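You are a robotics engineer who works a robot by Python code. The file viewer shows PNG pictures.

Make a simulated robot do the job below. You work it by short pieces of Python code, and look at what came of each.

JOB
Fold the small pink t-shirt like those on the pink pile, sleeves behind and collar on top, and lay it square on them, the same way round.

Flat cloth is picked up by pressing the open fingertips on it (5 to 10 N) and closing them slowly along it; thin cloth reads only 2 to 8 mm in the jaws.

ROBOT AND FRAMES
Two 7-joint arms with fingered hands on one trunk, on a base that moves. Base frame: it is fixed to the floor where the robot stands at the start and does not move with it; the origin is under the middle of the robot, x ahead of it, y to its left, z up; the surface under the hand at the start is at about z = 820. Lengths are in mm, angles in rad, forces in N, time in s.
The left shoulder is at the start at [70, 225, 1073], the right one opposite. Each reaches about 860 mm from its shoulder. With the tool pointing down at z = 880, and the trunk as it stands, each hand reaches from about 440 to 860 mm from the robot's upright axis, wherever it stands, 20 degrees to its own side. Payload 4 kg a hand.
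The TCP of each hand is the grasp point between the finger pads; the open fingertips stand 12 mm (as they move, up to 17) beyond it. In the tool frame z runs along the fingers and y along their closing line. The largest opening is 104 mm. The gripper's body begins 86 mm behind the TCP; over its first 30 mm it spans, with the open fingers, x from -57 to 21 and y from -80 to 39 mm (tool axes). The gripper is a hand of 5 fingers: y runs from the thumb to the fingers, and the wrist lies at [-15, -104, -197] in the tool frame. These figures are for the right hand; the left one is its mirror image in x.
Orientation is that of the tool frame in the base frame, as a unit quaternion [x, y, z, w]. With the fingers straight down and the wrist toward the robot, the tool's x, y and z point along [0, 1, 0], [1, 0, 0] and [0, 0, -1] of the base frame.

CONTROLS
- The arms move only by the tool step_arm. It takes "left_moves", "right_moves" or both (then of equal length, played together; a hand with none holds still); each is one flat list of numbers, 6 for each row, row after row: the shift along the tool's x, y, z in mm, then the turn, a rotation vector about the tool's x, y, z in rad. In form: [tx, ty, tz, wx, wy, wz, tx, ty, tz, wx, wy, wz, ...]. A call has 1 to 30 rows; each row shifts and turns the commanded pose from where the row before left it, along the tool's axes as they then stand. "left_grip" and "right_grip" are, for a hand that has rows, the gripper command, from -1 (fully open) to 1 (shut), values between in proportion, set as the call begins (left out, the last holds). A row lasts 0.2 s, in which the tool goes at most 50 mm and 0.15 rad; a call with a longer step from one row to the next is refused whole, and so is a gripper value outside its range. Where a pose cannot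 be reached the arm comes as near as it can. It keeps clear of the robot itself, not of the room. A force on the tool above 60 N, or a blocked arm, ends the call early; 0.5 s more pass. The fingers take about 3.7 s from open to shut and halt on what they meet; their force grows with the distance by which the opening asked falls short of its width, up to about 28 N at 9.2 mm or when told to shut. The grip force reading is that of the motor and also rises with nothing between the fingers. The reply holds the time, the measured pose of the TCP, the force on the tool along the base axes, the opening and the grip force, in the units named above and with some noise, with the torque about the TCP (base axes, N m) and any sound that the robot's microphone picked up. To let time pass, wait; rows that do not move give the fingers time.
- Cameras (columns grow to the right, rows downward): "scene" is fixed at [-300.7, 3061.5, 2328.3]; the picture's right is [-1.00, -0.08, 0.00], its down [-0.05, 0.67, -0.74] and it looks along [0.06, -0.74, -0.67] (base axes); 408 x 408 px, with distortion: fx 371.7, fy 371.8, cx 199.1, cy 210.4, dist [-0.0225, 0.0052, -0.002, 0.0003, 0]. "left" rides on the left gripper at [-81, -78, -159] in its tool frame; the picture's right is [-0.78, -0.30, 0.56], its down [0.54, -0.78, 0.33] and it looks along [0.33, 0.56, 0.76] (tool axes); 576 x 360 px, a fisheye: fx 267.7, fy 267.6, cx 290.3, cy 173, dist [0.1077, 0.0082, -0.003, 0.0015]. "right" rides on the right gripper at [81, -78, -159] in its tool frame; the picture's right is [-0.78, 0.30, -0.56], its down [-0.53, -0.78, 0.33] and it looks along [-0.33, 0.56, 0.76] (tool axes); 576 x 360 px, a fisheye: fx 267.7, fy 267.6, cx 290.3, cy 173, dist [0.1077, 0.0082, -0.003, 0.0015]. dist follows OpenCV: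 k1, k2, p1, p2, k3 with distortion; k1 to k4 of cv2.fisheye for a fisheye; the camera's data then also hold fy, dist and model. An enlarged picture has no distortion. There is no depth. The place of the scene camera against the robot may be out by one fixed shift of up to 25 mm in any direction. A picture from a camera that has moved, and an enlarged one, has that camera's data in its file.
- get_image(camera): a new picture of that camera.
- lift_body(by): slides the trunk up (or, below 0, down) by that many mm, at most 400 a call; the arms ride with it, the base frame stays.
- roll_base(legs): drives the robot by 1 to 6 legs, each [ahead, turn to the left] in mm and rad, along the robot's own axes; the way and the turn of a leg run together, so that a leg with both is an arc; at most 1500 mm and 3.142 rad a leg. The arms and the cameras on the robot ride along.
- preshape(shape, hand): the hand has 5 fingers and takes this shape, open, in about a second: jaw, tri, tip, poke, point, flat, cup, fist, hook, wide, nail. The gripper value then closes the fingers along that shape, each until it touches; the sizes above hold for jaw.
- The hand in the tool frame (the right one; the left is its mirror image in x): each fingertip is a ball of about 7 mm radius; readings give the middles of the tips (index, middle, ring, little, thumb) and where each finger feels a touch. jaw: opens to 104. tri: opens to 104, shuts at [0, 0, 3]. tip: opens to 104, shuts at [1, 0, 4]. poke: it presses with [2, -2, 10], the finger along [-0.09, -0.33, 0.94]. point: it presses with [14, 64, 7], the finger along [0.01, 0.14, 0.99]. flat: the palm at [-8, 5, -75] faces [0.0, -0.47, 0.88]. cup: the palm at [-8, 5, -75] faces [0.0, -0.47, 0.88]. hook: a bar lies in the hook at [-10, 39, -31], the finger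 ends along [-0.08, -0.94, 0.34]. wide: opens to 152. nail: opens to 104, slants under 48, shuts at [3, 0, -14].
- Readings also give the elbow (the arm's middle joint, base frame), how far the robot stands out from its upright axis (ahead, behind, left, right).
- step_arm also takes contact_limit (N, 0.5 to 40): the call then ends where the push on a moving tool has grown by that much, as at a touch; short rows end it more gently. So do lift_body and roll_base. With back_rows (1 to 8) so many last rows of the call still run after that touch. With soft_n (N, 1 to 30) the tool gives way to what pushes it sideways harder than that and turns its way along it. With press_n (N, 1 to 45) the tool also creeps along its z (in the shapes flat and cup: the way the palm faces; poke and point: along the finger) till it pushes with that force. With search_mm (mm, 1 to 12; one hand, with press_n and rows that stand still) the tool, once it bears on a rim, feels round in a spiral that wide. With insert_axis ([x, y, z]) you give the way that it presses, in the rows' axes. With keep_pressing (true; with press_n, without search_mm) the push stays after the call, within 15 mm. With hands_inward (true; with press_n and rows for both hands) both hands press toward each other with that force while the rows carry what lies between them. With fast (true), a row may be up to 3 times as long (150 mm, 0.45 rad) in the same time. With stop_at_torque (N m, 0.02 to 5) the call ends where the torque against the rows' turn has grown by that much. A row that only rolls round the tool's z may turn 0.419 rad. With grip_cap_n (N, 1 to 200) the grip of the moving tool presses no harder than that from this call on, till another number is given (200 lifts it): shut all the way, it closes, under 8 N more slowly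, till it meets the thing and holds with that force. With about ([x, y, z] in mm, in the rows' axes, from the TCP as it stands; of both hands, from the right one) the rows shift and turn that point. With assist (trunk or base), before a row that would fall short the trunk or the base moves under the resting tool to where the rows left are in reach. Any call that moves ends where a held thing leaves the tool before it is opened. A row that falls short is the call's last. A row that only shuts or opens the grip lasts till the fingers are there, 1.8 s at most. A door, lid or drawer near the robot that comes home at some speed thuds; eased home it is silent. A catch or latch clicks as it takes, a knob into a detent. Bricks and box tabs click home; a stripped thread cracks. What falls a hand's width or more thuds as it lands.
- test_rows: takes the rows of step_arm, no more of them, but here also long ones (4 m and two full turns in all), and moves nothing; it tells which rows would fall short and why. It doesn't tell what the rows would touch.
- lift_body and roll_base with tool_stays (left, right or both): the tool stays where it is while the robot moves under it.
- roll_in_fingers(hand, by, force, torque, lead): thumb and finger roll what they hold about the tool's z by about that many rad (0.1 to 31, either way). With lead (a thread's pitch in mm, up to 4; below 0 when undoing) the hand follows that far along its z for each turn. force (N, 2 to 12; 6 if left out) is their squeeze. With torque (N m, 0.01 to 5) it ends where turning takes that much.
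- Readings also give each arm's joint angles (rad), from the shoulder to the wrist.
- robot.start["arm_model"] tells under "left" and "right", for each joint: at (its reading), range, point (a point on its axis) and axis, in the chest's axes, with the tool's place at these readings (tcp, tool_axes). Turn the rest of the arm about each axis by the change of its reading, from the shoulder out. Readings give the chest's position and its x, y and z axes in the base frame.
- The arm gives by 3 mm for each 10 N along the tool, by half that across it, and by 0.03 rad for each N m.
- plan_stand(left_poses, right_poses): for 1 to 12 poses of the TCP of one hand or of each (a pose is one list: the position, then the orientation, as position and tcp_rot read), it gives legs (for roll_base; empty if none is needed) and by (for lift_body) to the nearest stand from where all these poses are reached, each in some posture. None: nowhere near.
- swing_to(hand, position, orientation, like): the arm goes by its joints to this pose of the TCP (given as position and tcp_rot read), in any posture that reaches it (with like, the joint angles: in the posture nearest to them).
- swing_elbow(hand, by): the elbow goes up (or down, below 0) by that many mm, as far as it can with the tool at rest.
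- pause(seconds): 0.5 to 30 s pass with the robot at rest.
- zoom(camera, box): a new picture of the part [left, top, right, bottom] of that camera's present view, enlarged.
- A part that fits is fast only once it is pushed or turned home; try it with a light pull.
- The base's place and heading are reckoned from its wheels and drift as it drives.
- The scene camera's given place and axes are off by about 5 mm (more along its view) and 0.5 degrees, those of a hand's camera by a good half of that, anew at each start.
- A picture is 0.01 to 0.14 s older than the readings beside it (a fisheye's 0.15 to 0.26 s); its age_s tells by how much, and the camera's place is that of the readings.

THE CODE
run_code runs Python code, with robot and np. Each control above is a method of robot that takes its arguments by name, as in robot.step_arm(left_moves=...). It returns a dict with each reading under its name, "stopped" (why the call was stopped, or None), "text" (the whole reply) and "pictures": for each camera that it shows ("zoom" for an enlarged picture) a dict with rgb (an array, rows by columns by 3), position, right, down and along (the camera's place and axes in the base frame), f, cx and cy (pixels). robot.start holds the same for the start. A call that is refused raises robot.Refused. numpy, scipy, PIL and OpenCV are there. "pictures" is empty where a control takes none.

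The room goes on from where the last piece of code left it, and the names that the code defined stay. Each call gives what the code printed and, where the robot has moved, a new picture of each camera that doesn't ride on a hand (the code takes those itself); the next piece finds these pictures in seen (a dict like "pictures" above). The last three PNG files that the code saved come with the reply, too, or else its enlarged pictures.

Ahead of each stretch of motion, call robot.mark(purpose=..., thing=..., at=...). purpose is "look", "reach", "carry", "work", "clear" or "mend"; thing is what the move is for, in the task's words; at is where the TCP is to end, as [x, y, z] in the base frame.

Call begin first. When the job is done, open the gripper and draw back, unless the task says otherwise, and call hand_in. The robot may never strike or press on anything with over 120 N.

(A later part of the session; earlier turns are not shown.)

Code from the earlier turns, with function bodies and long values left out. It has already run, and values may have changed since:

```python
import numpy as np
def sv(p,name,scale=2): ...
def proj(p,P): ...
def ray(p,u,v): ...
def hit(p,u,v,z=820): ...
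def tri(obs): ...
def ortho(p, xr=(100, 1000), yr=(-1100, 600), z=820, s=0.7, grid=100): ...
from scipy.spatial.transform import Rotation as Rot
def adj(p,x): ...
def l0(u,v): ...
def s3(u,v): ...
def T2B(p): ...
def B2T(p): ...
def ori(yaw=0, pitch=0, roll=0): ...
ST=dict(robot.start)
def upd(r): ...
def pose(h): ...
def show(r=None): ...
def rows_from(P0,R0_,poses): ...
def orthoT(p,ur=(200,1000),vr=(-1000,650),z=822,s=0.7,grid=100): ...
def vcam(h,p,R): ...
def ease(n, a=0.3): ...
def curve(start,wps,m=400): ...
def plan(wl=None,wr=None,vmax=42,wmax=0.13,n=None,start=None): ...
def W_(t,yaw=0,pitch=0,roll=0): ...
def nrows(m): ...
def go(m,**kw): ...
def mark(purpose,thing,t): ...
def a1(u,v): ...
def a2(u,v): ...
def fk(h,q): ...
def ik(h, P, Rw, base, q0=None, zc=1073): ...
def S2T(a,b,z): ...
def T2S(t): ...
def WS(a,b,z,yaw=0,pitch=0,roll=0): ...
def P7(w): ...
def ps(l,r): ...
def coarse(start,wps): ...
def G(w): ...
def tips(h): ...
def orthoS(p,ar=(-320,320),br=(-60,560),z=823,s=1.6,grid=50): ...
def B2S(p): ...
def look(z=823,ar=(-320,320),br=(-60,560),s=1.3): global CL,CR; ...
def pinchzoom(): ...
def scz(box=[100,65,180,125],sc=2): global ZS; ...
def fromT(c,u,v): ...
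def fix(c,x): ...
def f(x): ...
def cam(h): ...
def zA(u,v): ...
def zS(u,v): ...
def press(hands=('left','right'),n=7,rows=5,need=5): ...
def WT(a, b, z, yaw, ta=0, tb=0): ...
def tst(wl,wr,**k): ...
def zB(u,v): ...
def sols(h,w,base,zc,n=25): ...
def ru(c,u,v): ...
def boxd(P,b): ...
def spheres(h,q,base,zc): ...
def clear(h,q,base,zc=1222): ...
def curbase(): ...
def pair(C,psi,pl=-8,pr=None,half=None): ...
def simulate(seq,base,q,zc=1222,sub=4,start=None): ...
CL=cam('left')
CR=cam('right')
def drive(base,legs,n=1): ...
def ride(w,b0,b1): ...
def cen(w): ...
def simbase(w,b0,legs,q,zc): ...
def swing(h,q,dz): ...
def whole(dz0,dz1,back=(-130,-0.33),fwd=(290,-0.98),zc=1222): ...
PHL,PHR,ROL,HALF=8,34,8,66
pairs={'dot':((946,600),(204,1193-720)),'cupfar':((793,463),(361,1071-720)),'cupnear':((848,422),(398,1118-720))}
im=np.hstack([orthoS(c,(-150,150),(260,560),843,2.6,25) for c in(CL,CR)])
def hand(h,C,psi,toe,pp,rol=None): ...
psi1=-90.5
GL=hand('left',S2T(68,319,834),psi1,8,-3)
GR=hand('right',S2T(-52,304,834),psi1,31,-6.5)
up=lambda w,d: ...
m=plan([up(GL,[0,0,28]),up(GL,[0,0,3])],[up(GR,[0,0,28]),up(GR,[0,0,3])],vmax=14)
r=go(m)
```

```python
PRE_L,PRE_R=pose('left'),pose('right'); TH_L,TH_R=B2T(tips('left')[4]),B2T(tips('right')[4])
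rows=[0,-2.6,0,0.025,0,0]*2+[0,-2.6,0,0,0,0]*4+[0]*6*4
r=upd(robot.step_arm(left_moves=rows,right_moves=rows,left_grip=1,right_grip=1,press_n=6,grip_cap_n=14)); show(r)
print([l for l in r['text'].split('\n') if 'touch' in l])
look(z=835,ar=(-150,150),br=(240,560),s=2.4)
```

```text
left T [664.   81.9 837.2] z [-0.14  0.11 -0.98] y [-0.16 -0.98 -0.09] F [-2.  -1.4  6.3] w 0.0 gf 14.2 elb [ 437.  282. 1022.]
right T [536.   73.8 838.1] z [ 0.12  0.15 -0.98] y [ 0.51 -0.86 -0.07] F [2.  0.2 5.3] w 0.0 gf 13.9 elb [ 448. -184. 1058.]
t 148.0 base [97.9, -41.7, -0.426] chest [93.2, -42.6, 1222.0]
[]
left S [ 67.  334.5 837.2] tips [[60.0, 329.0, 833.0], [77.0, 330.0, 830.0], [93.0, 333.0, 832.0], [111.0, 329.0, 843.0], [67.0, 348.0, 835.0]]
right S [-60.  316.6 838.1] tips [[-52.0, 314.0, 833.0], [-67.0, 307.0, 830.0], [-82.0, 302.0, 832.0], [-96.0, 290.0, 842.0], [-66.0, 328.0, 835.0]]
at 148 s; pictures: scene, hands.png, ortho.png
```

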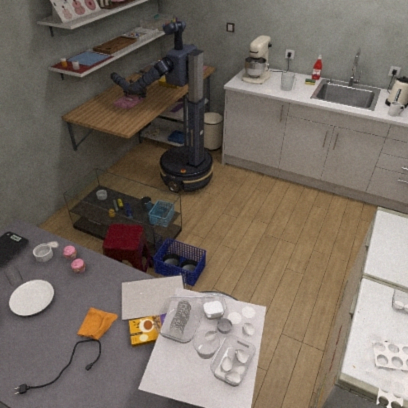

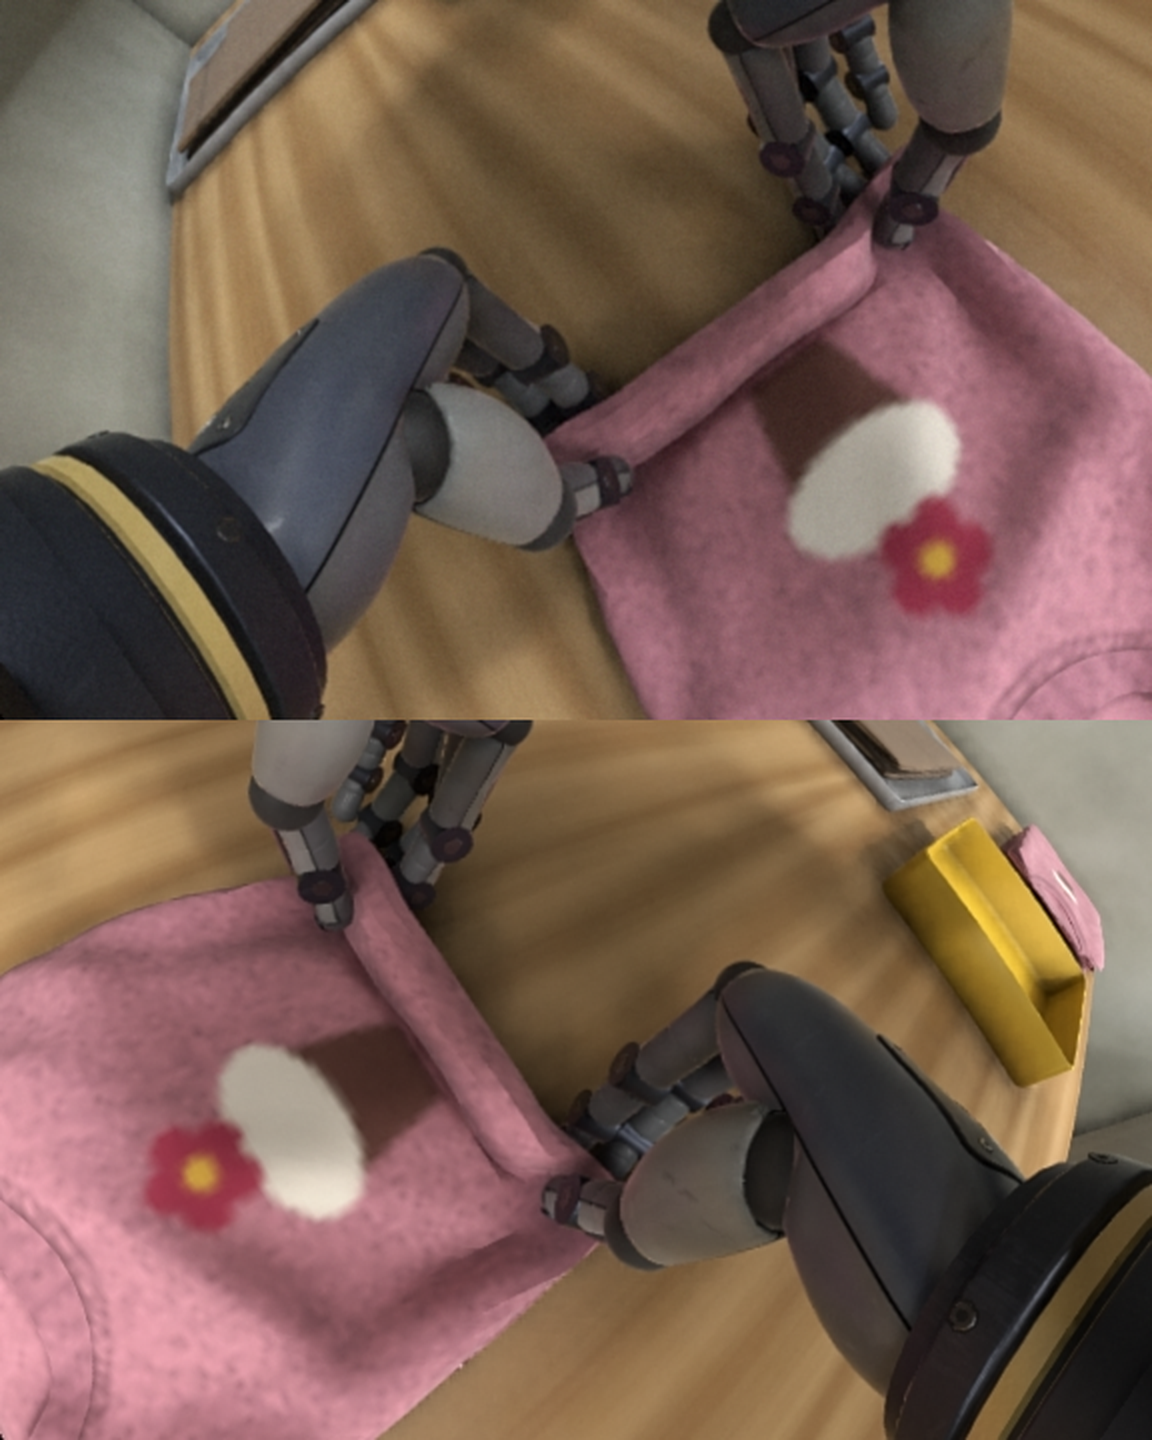

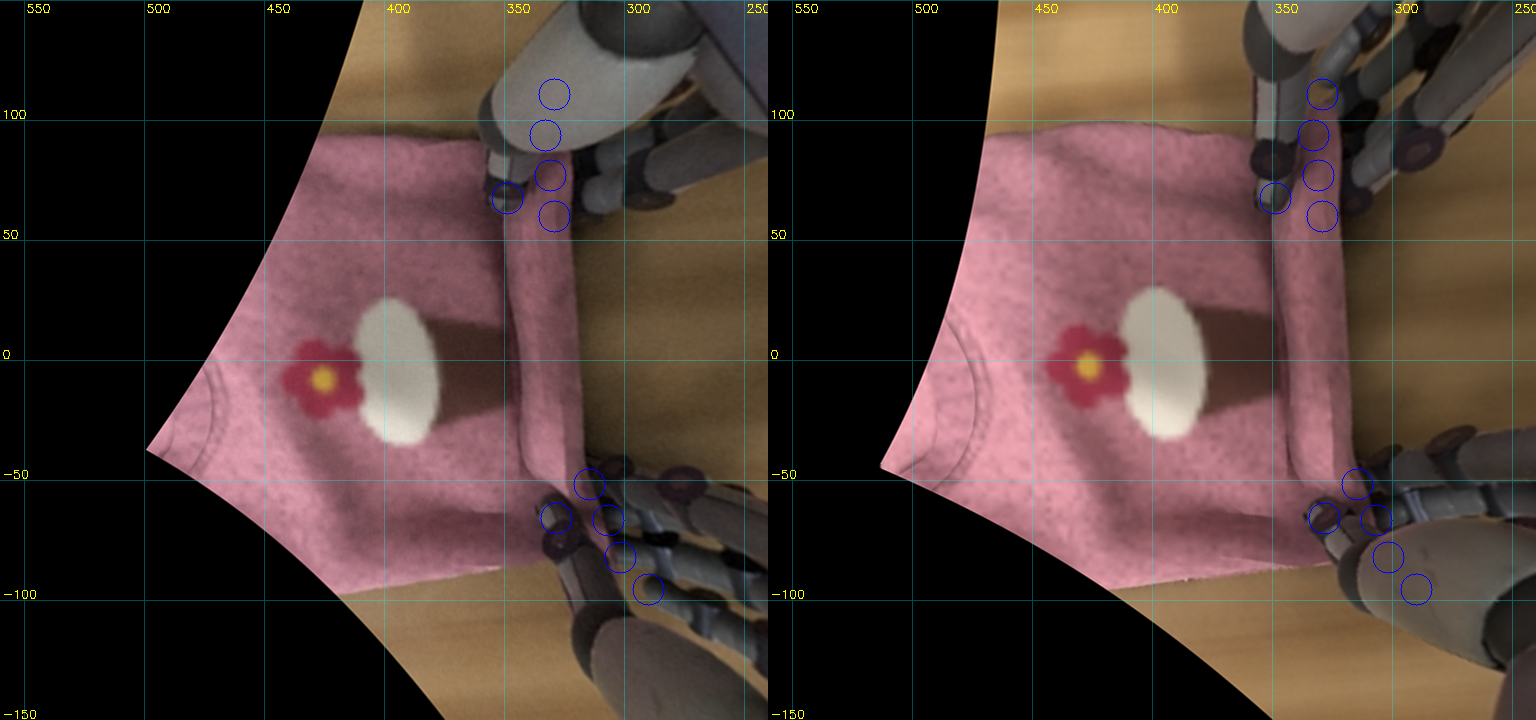

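```python
HL0,HR0=pose('left'),pose('right'); CC0=(B2T(HL0[0])+B2T(HR0[0]))/2; print(CC0)
def rig(C,psi,pitch=0,dzl=0,untw=0):
    # pair pose: packet heading psi (deg, T), extra pitch about the fold line, left hand lower by dzl, right toe-in less by untw
    out=[]; Q=Rot.from_euler('z',psi-psi1,degrees=True).as_matrix()
    l=T2B([-np.sin(np.radians(psi)),np.cos(np.radians(psi)),0]); Pm=Rot.from_rotvec(-l*np.radians(pitch)).as_matrix()
    for i,(p,R) in enumerate((HL0,HR0)):
        U=Rot.from_euler('z',-untw if i else 0,degrees=True).as_matrix()
        out.append((T2B(C)+Q@(p-T2B(CC0))+np.array([0,0,dzl/2*(1 if i else -1)]),Pm@Q@U@R))
    return out
L1=[rig(CC0+[-2,0,30],psi1),rig(CC0+[-12,-6,75],psi1+2,0,2)]
t=tst([w[0] for w in L1],[w[1] for w in L1]); print(t)
if 'every row is in reach' in t[0]:
    mark('carry','folded pink t-shirt',[406,-850,880])
    m=plan([w[0] for w in L1],[w[1] for w in L1],vmax=16); go(m)
    for h in('left','right'): print(h,ST[h+'_joint angles'],B2T(ST[h+'_elbow']).round(),clear(h,ST[h+'_joint angles'],curbase(),ST['chest position'][2]))
    CL=cam('left');CR=cam('right'); sv(np.vstack([CL['rgb'],CR['rgb']]),'hands.png',2)
    scz([100,70,160,120])
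```

```text
[599.97478274  77.81319027 837.65      ]
['every row is in reach']
left T [652.9  78.2 908.1] z [-0.14  0.1  -0.99] y [-0.12 -0.99 -0.09] F [-2.1  0.  -0.9] w 0.0 gf 13.6 elb [ 439.  297. 1031.]
right T [524.7  65.1 911.1] z [ 0.11  0.15 -0.98] y [ 0.54 -0.84 -0.07] F [ 2.1  1.  -2.1] w 0.0 gf 13.6 elb [ 479. -192. 1128.]
t 152.6 base [97.9, -41.7, -0.426] chest [94.7, -43.1, 1222.1]
left [0.874, 0.309, -0.623, 1.265, 1.264, -1.733, -0.983] [ 439.  297. 1031.] {'shelf': (40, 'fore')}
right [1.285, -0.096, -1.679, 1.7, 0.913, -2.009, 2.768] [ 479. -192. 1128.] {}
at 153 s; pictures: scene, hands.png, sz.png
```

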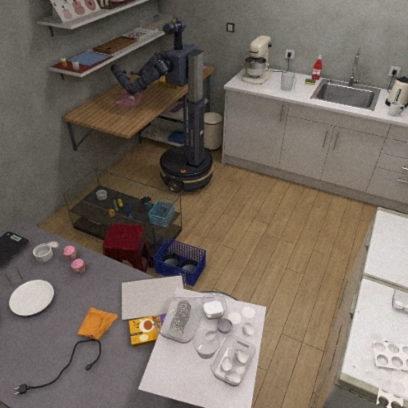

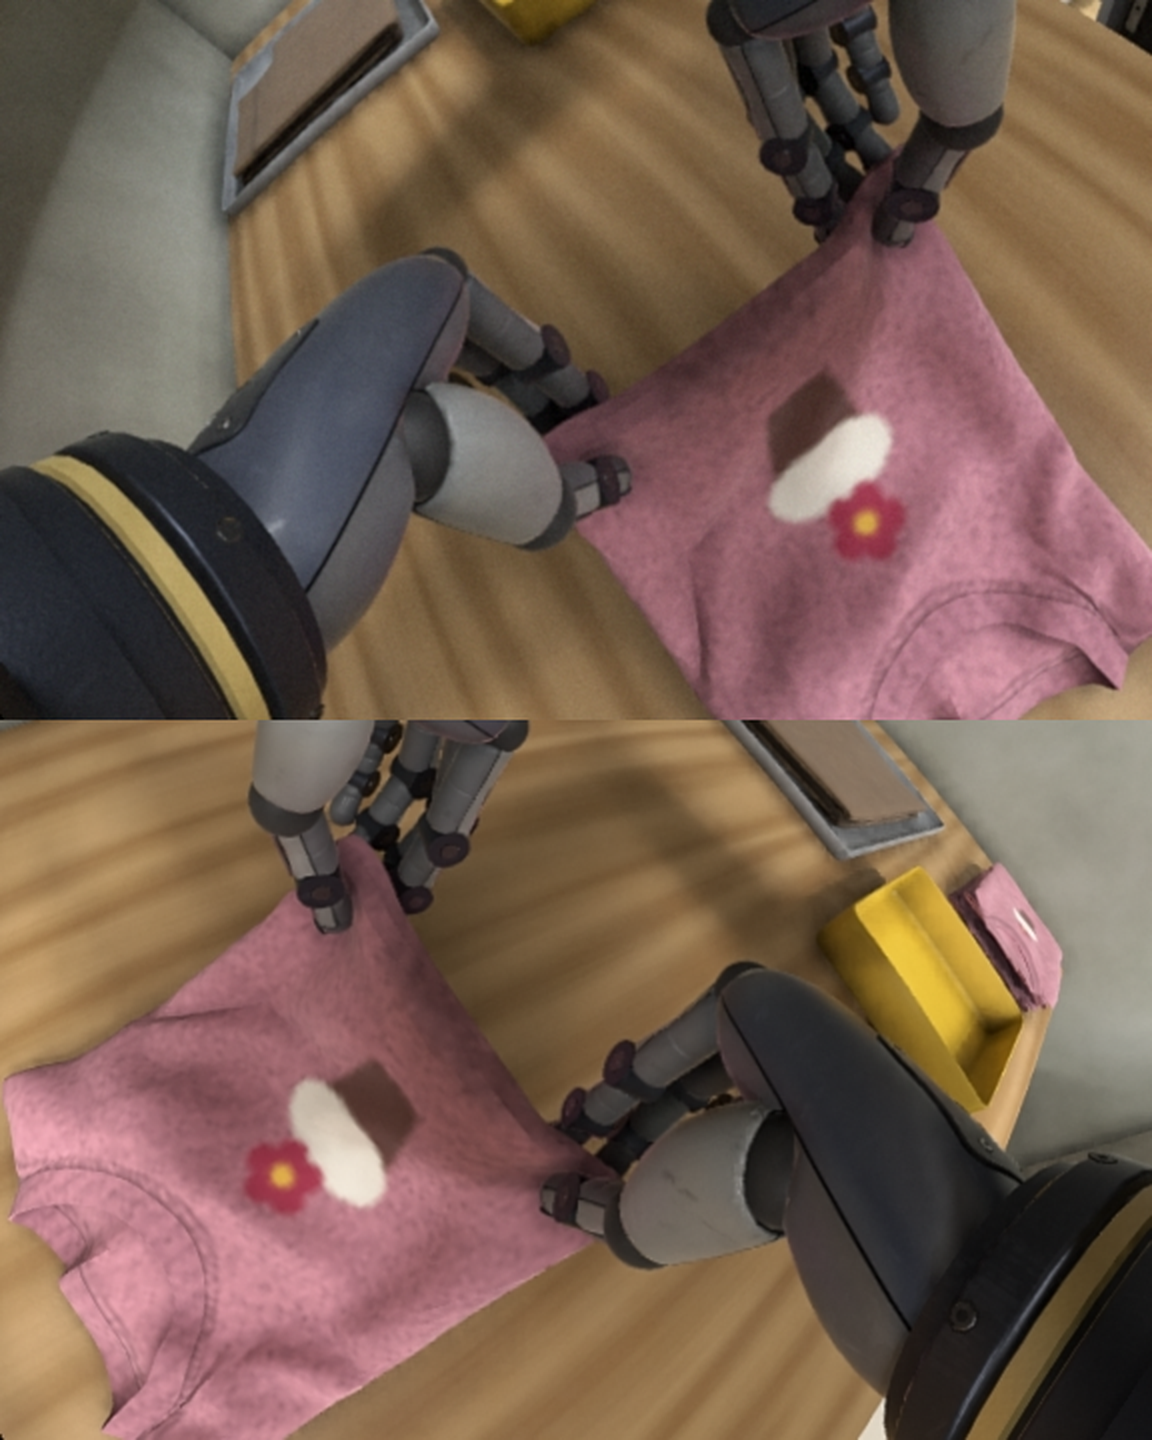

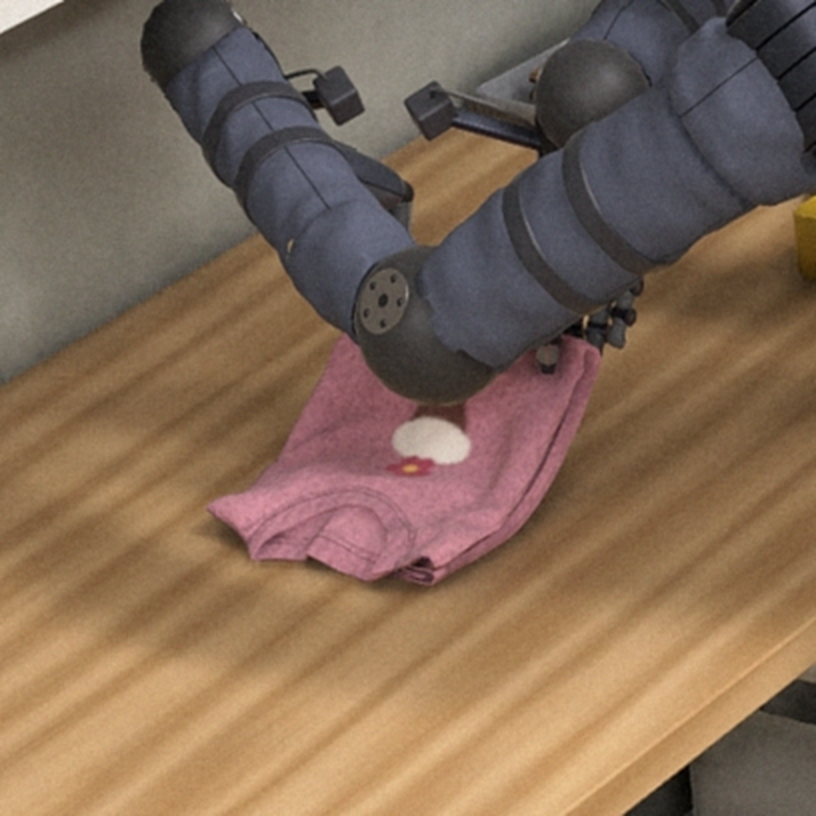

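```python
def qs(): return {h:np.array(ST[h+'_joint angles']) for h in('left','right')}
def now(): return [pose('left'),pose('right')]
B0=curbase()
w,b=simbase(now(),B0,[[-140,-0.33]],qs(),1222)
HANG=[rig([428,-62,1005],-92,3,2,4),rig([438,-62,1095],-62,8,5,6),rig([455,-55,1125],-33,12,6,6)]
print('hang'); q=simulate(HANG,b,qs(),start=w)
w,b=simbase(HANG[-1],b,[[280,-0.93]],q,1222)
print('lay'); q=simulate([rig([392,-640,1090],-87,5,6,6),rig([398,-720,1030],-87,2,5,6),rig([402,-790,955],-87,0,3,4),rig([405,-848,885],-87,0,0,2)],b,q,start=w)
```

```text
base [72.  1. -7.] (array([558.,  34., 910.]), np.float64(-88.9)) [{'shelf': (40, 'fore')}, {}] counter 185
  base [ 37.   7. -12.] (array([525.,  -0., 910.]), np.float64(-93.6)) [{'shelf': (40, 'fore')}, {}] counter 178
  base [  3.  15. -16.] (array([489., -32., 910.]), np.float64(-98.3)) [{'shelf': (40, 'fore')}, {}] counter 177
  base [-30.  27. -21.] (array([450., -60., 910.]), np.float64(-103.1)) [{'shelf': (49, 'fore')}, {}] counter 182
hang
  left [ 492.  -60. 1004.] [ 0.86  0.39 -0.48  1.61  1.31 -1.78 -0.54] err 0 elb [ 387.  232. 1034.] wr [ 553.   28. 1200.] {'shelf': (27, 'fore')}
  right [ 364.  -64. 1006.] [ 1.64 -0.02 -1.68  1.96  1.21 -1.96  2.74] err 0 elb [ 271. -302. 1241.] wr [ 280.    6. 1202.] {}
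  left [ 492.  -28. 1092.] [ 0.85  0.48 -0.31  1.93  1.19 -1.79  0.02] err 0 elb [ 389.  264. 1042.] wr [ 493.   93. 1280.] {'shelf': (48, 'fore')}
  right [ 384.  -96. 1098.] [ 1.83  0.2  -1.57  2.1   1.17 -1.78  2.15] err 0 elb [ 232. -366. 1307.] wr [ 269.  -59. 1286.] {}
  left [ 486.    1. 1122.] [ 0.83  0.52 -0.26  2.2   0.92 -1.88  0.5 ] err 0 elb [ 384.  280. 1041.] wr [ 417.  114. 1302.] {}
  right [ 424. -111. 1128.] [ 1.84  0.41 -1.54  2.07  1.1  -1.4   1.53] err 0 elb [ 193. -421. 1305.] wr [ 294. -127. 1310.] {}
  base [ 32.  -6. -34.] (array([ 485., -197., 1125.]), np.float64(-42.2)) [{'shelf': (33, 'hand')}, {}] counter 164
  base [ 84. -52. -48.] (array([ 481., -342., 1125.]), np.float64(-55.5)) [{'shelf': (28, 'hand')}, {}] counter 142
  base [ 125. -109.  -61.] (array([ 444., -483., 1125.]), np.float64(-68.9)) [{'shelf': (23, 'fore')}, {}] counter 114
  base [ 151. -173.  -74.] (array([ 376., -611., 1125.]), np.float64(-82.2)) [{'shelf': (41, 'fore')}, {'mixer': (49, 'upper')}] counter 82
lay
  left [ 456. -632. 1087.] [ 0.83  0.51 -0.32  2.01  0.92 -1.84  0.41] err 0 elb [ 598. -357. 1040.] wr [ 508. -532. 1280.] {'shelf': (38, 'fore')}
  right [ 328. -648. 1093.] [ 1.75  0.39 -1.57  1.91  1.14 -1.31  1.44] err 0 elb [ -66. -626. 1279.] wr [ 240. -575. 1286.] {'mixer': (50, 'upper')}
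  left [ 462. -712. 1027.] [ 0.87  0.42 -0.43  1.67  0.81 -1.65  0.26] err 0 elb [ 575. -382. 1039.] wr [ 514. -623. 1225.] {'shelf': (43, 'fore')}
  right [ 334. -728. 1033.] [ 1.63  0.38 -1.62  1.63  1.13 -1.12  1.21] err 0 elb [ -62. -631. 1238.] wr [ 247. -665. 1229.] {'mixer': (55, 'upper')}
  left [ 466. -782.  953.] [ 0.92  0.3  -0.51  1.26  0.74 -1.42  0.1 ] err 0 elb [ 543. -410. 1043.] wr [ 519. -700. 1154.] {'shelf': (61, 'fore')}
  right [ 338. -798.  957.] [ 1.49  0.3  -1.65  1.28  1.2  -0.93  0.92] err 0 elb [ -37. -630. 1193.] wr [ 249. -745. 1155.] {'mixer': (64, 'upper'), 'wall': (66, 'hand')}
  left [ 469. -840.  885.] [ 1.03  0.15 -0.53  0.77  0.74 -1.15 -0.1 ] err 0 elb [ 503. -448. 1067.] wr [ 522. -758. 1086.] {'wall': (30, 'hand')}
  right [ 341. -856.  885.] [ 1.35  0.15 -1.61  0.83  1.34 -0.78  0.53] err 0 elb [  12. -618. 1148.] wr [ 251. -806. 1084.] {'wall': (7, 'hand')}
at 153 s; pictures: none, as the robot has not moved
```

```python
def rep():
    b=curbase(); print('base',np.round(b,1),'zc',ST['chest position'][2],'C',cen(now()))
    for h in('left','right'): print(h,ST[h+'_joint angles'],B2T(ST[h+'_elbow']).round(),clear(h,ST[h+'_joint angles'],b,ST['chest position'][2]))
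def hp():
    global CL,CR
    CL=cam('left');CR=cam('right'); sv(np.vstack([CL['rgb'],CR['rgb']]),'hands.png',2)
r=upd(robot.roll_base(legs=[[-140,-0.33]])); show(r); rep()
HANG=[rig([430,-64,1005],-94,3,1,3),rig([438,-64,1095],-64,8,3,5),rig([452,-58,1125],-34,12,4,6)]
print(tst([w[0] for w in HANG],[w[1] for w in HANG]))
q=simulate(HANG,curbase(),qs(),start=now())
hp(); scz([100,70,170,125])
```

```text
left T [512.  -75.5 907.3] z [-0.1   0.14 -0.99] y [-0.44 -0.9  -0.08] F [-2.8  0.9  0.8] w 0.0 gf 14.1 elb [ 381.  201. 1030.]
right T [387.2 -45.7 911.1] z [ 0.15  0.11 -0.98] y [ 0.24 -0.97 -0.07] F [ 2.3 -0.5 -1.7] w 0.0 gf 13.7 elb [ 260. -274. 1128.]
t 154.6 base [-21.4, 36.4, -0.755] chest [-21.3, 35.8, 1222.1]
base [-33.6  25.6 -21.1] zc 1222.1 C (array([450., -61., 909.]), np.float64(-103.4))
left [0.873, 0.309, -0.623, 1.267, 1.264, -1.733, -0.981] [ 381.  201. 1030.] {'shelf': (50, 'fore')}
right [1.285, -0.098, -1.677, 1.698, 0.911, -2.011, 2.766] [ 260. -274. 1128.] {}
['every row is in reach']
  left [ 494.  -64. 1004.] [ 0.88  0.37 -0.5   1.56  1.31 -1.79 -0.59] err 0 elb [ 387.  225. 1039.] wr [ 558.   22. 1201.] {'shelf': (23, 'fore')}
  right [ 366.  -64. 1006.] [ 1.63 -0.03 -1.68  1.93  1.21 -1.96  2.74] err 0 elb [ 268. -300. 1241.] wr [ 284.    8. 1201.] {}
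  left [ 493.  -32. 1093.] [ 0.87  0.47 -0.32  1.89  1.21 -1.79 -0.02] err 0 elb [ 388.  259. 1046.] wr [ 498.   89. 1281.] {'shelf': (42, 'fore')}
  right [ 383.  -96. 1097.] [ 1.83  0.19 -1.58  2.08  1.18 -1.79  2.16] err 0 elb [ 231. -364. 1307.] wr [ 268.  -56. 1285.] {}
  left [ 484.   -2. 1123.] [ 0.83  0.52 -0.27  2.19  0.93 -1.88  0.49] err 0 elb [ 382.  277. 1042.] wr [ 417.  112. 1303.] {}
  right [ 420. -114. 1127.] [ 1.84  0.41 -1.55  2.08  1.09 -1.41  1.55] err 0 elb [ 190. -421. 1305.] wr [ 290. -127. 1309.] {}
at 155 s; pictures: scene, hands.png, sz.png
```

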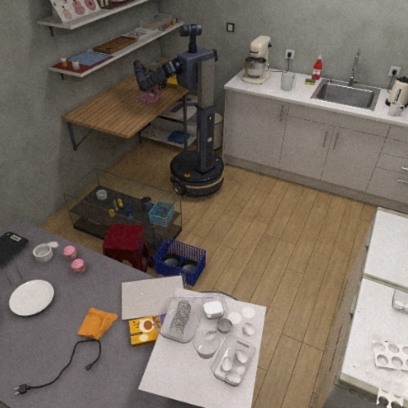

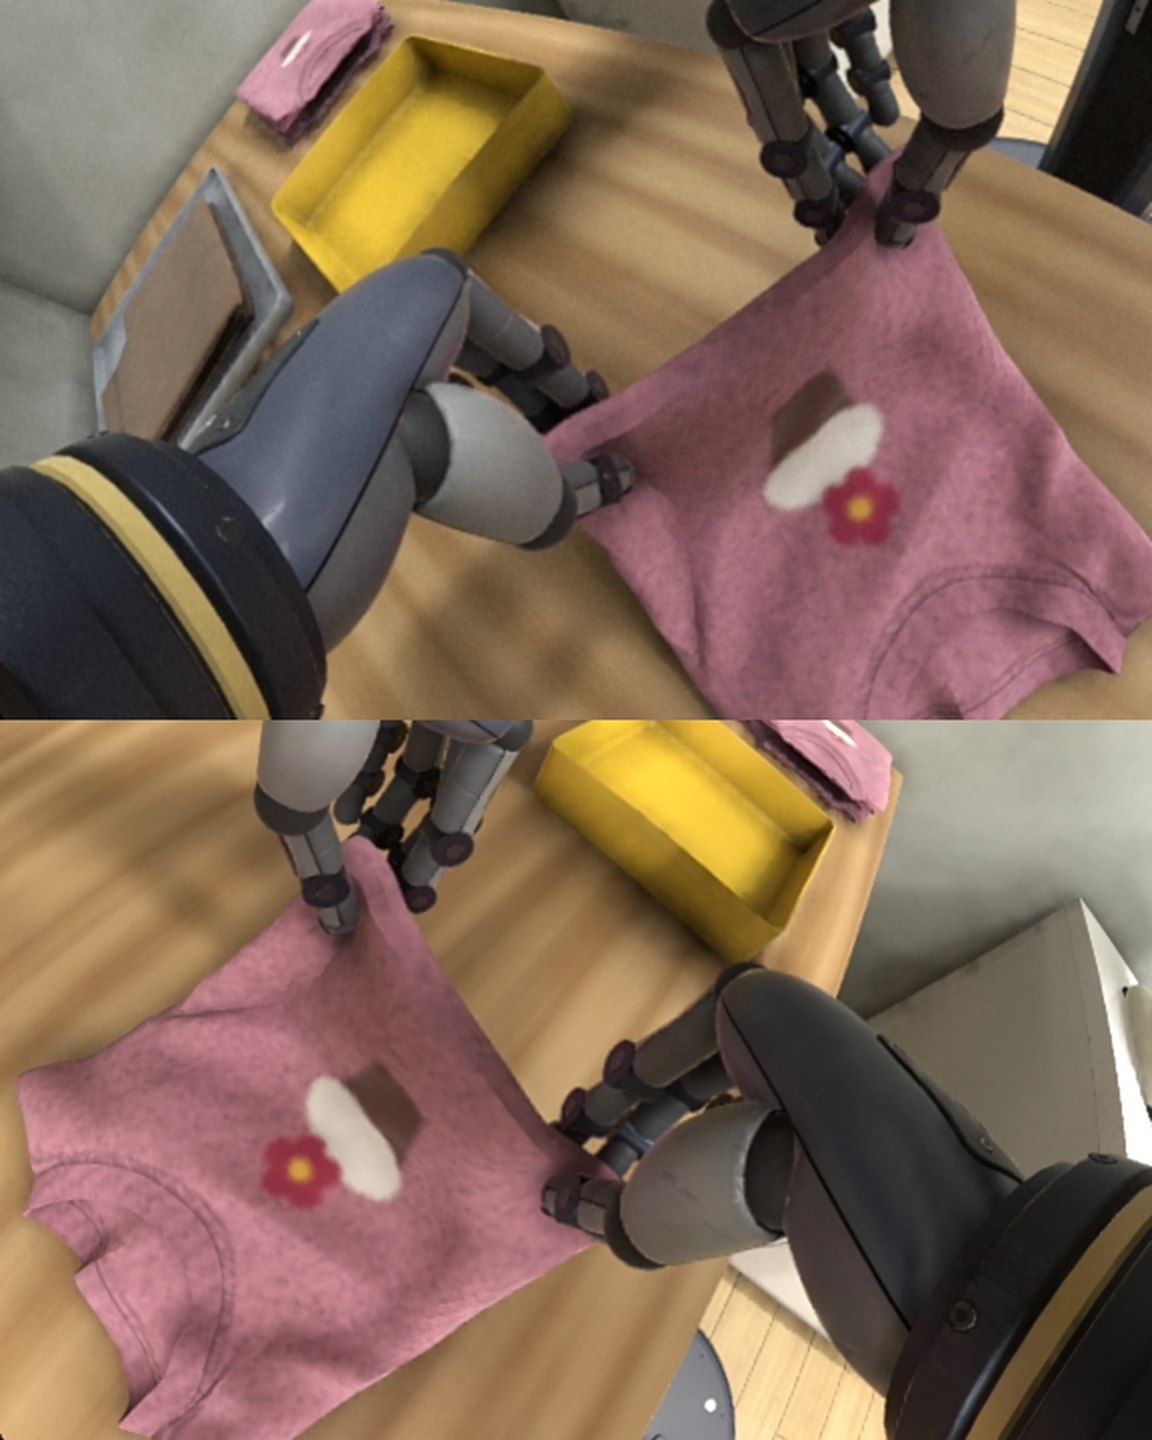

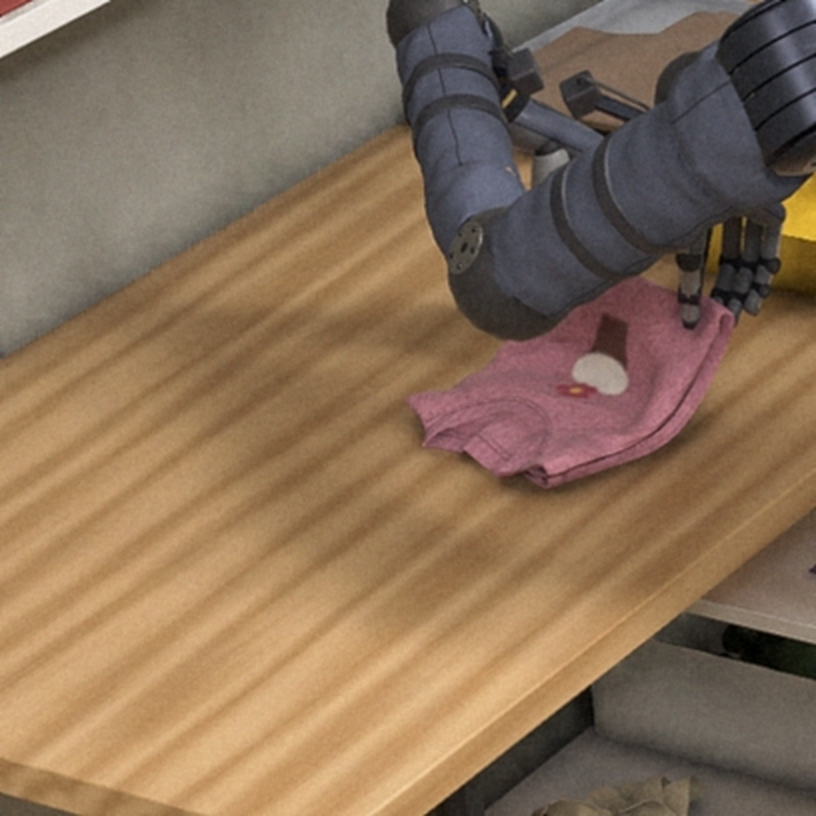

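```python
VIEW1=(CL,CR)
m=plan([w[0] for w in HANG],[w[1] for w in HANG],vmax=20,wmax=0.085); print(nrows(m)); go(m); rep()
hp(); scz([110,55,180,115])
```

```text
23
left T [ 483.1   -2.6 1123.1] z [ 0.   -0.17 -0.99] y [ 0.73 -0.68  0.12] F [-0.4 -1.7  0.6] w 0.0 gf 14.1 elb [ 386.  316. 1072.]
right T [ 419.1 -113.9 1127.2] z [ 0.13  0.07 -0.99] y [ 0.98 -0.15  0.11] F [ 0.9  2.  -1.5] w 0.0 gf 14.3 elb [ 185. -419. 1324.]
t 159.8 base [-21.3, 36.3, -0.755] chest [-22.3, 36.0, 1222.9]
base [-33.4  25.6 -21.1] zc 1222.9 C (array([ 451.,  -58., 1125.]), np.float64(-29.9))
left [0.892, 0.67, -0.387, 2.189, 1.033, -1.74, 0.578] [ 386.  316. 1072.] {}
right [1.904, 0.4, -1.613, 2.075, 1.124, -1.36, 1.581] [ 185. -419. 1324.] {}
at 161 s; pictures: scene, hands.png, sz.png
```

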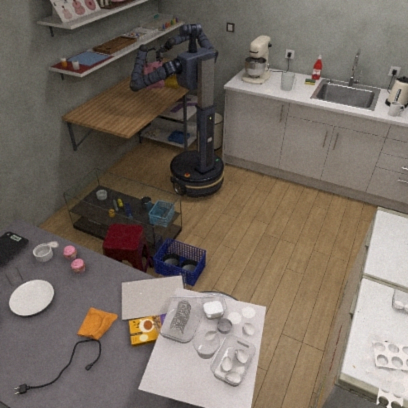

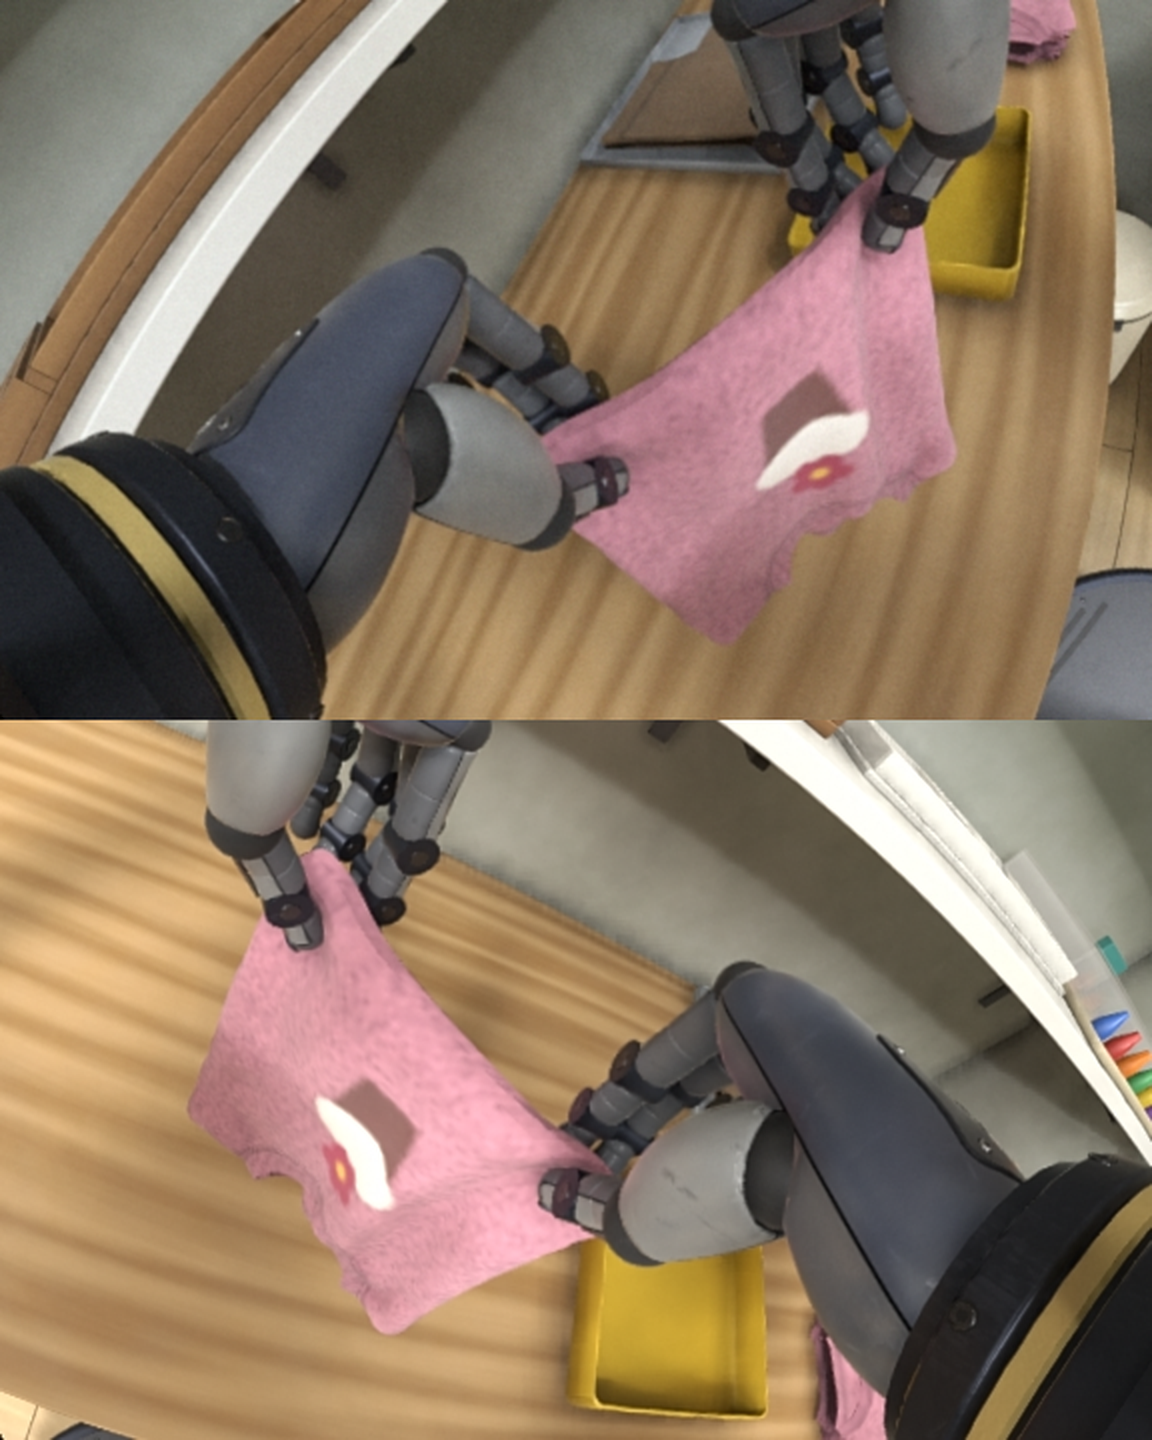

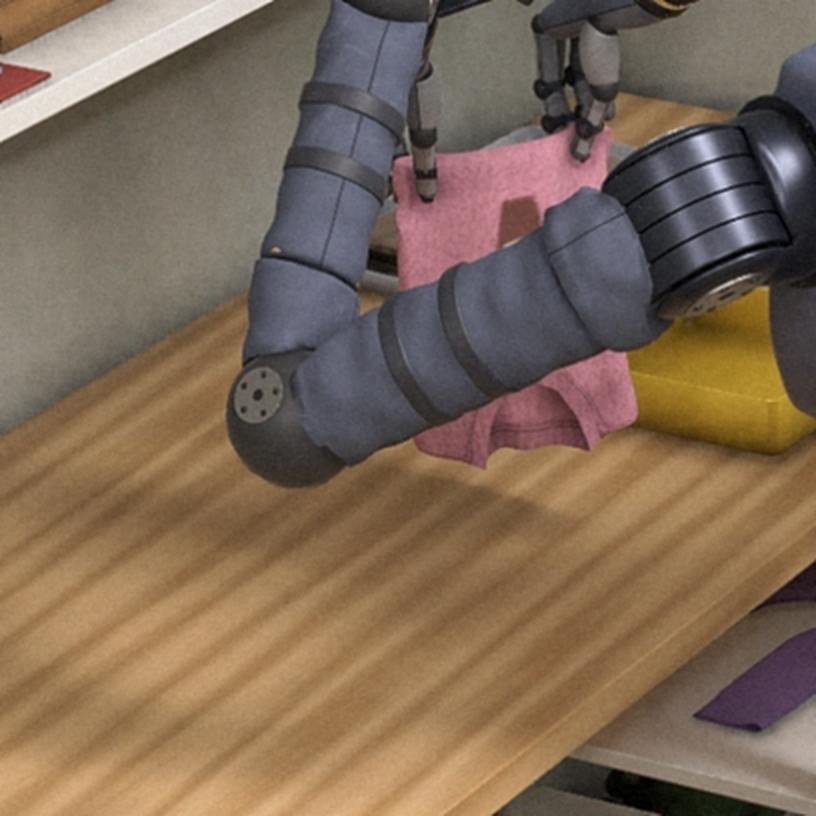

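```python
VIEW2=(CL,CR)
def uv(a,right=False,sc=2): return (a[0]/sc-0.25,(a[1]-(720 if right else 0))/sc-0.25)
for k,obs in {'tipL':[(ZS,*uv((484,468))),(CL,*uv((780,588))),(CR,*uv((255,1177),1))],
              'dot':[(CL,*uv((821,473))),(CR,*uv((341,1172),1))],
              'tipR':[(ZS,*uv((588,450))),(CL,*uv((905,500)))]}.items():
    x,e=tri(obs); print(k,B2T(x).round(),np.round(e,1))
b0=curbase()
for legs in ([[280,-0.93]],[[0,-0.12],[275,-0.80]],[[270,-1.0]],[[0,-0.15],[270,-0.78]]):
    print(legs); w,b=simbase(now(),b0,legs,qs(),1223)
ims=[orthoT(c,(230,700),(-960,-200),865,1.2,50) for c in (VIEW1[0],CL,CR)]
sv(np.vstack(ims),'o2.png',1)
```

```text
tipL [446.  12. 909.] [3.3 4.8 1.7]
dot [ 428.  -40. 1022.] [0.2 0.2]
tipR [396. -68. 902.] [1.1 1.2]
[[280, -0.93]]
  base [ 28.  -7. -34.] (array([ 481., -200., 1125.]), np.float64(-43.2)) [{'shelf': (35, 'hand')}, {}] counter 163
  base [ 81. -53. -48.] (array([ 477., -345., 1125.]), np.float64(-56.5)) [{'shelf': (28, 'fore')}, {}] counter 139
  base [ 122. -110.  -61.] (array([ 439., -485., 1125.]), np.float64(-69.8)) [{'shelf': (6, 'fore')}, {}] counter 112
  base [ 148. -174.  -74.] (array([ 371., -613., 1125.]), np.float64(-83.2)) [{'shelf': (15, 'fore')}, {'mixer': (52, 'upper')}] counter 79
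[[0, -0.12], [275, -0.8]]
  base [-33.  26. -23.] (array([ 448.,  -73., 1125.]), np.float64(-31.6)) [{}, {}] counter 181
  base [-33.  26. -24.] (array([ 445.,  -87., 1125.]), np.float64(-33.3)) [{}, {}] counter 181
  base [-33.  26. -26.] (array([ 442., -101., 1125.]), np.float64(-35.0)) [{}, {}] counter 181
  base [-33.  26. -28.] (array([ 438., -116., 1125.]), np.float64(-36.8)) [{}, {}] counter 181
  base [ 24. -12. -39.] (array([ 457., -244., 1125.]), np.float64(-48.2)) [{'shelf': (54, 'hand')}, {}] counter 156
  base [ 72. -61. -51.] (array([ 451., -375., 1125.]), np.float64(-59.7)) [{'shelf': (38, 'fore')}, {}] counter 128
  base [ 110. -118.  -62.] (array([ 419., -501., 1125.]), np.float64(-71.1)) [{'shelf': (18, 'fore')}, {}] counter 97
  base [ 136. -182.  -74.] (array([ 362., -618., 1125.]), np.float64(-82.6)) [{'shelf': (23, 'fore')}, {'mixer': (43, 'upper')}] counter 65
[[270, -1.0]]
  base [ 26.  -6. -35.] (array([ 475., -207., 1125.]), np.float64(-44.2)) [{'shelf': (40, 'hand')}, {}] counter 162
  base [ 75. -52. -50.] (array([ 461., -358., 1125.]), np.float64(-58.5)) [{'shelf': (35, 'fore')}, {}] counter 138
  base [ 112. -108.  -64.] (array([ 410., -500., 1125.]), np.float64(-72.9)) [{'shelf': (19, 'fore')}, {}] counter 107
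  base [ 134. -172.  -78.] (array([ 325., -625., 1125.]), np.float64(-87.2)) [{'shelf': (39, 'fore')}, {'mixer': (11, 'upper')}] counter 71
[[0, -0.15], [270, -0.78]]
  base [-33.  26. -23.] (array([ 448.,  -76., 1125.]), np.float64(-32.0)) [{}, {}] counter 181
  base [-33.  26. -25.] (array([ 443.,  -94., 1125.]), np.float64(-34.2)) [{}, {}] counter 181
  base [-33.  26. -28.] (array([ 439., -112., 1125.]), np.float64(-36.3)) [{}, {}] counter 181
  base [-33.  26. -30.] (array([ 433., -130., 1125.]), np.float64(-38.5)) [{}, {}] counter 181
  base [ 22. -13. -41.] (array([ 449., -256., 1125.]), np.float64(-49.7)) [{'shelf': (61, 'hand')}, {}] counter 154
  base [ 68. -62. -52.] (array([ 441., -383., 1125.]), np.float64(-60.8)) [{'shelf': (42, 'fore')}, {}] counter 125
  base [ 104. -119.  -63.] (array([ 407., -506., 1125.]), np.float64(-72.0)) [{'shelf': (24, 'fore')}, {}] counter 94
  base [ 129. -182.  -74.] (array([ 351., -620., 1125.]), np.float64(-83.2)) [{'shelf': (30, 'fore')}, {'mixer': (33, 'upper')}] counter 60
at 161 s; pictures: o2.png
```

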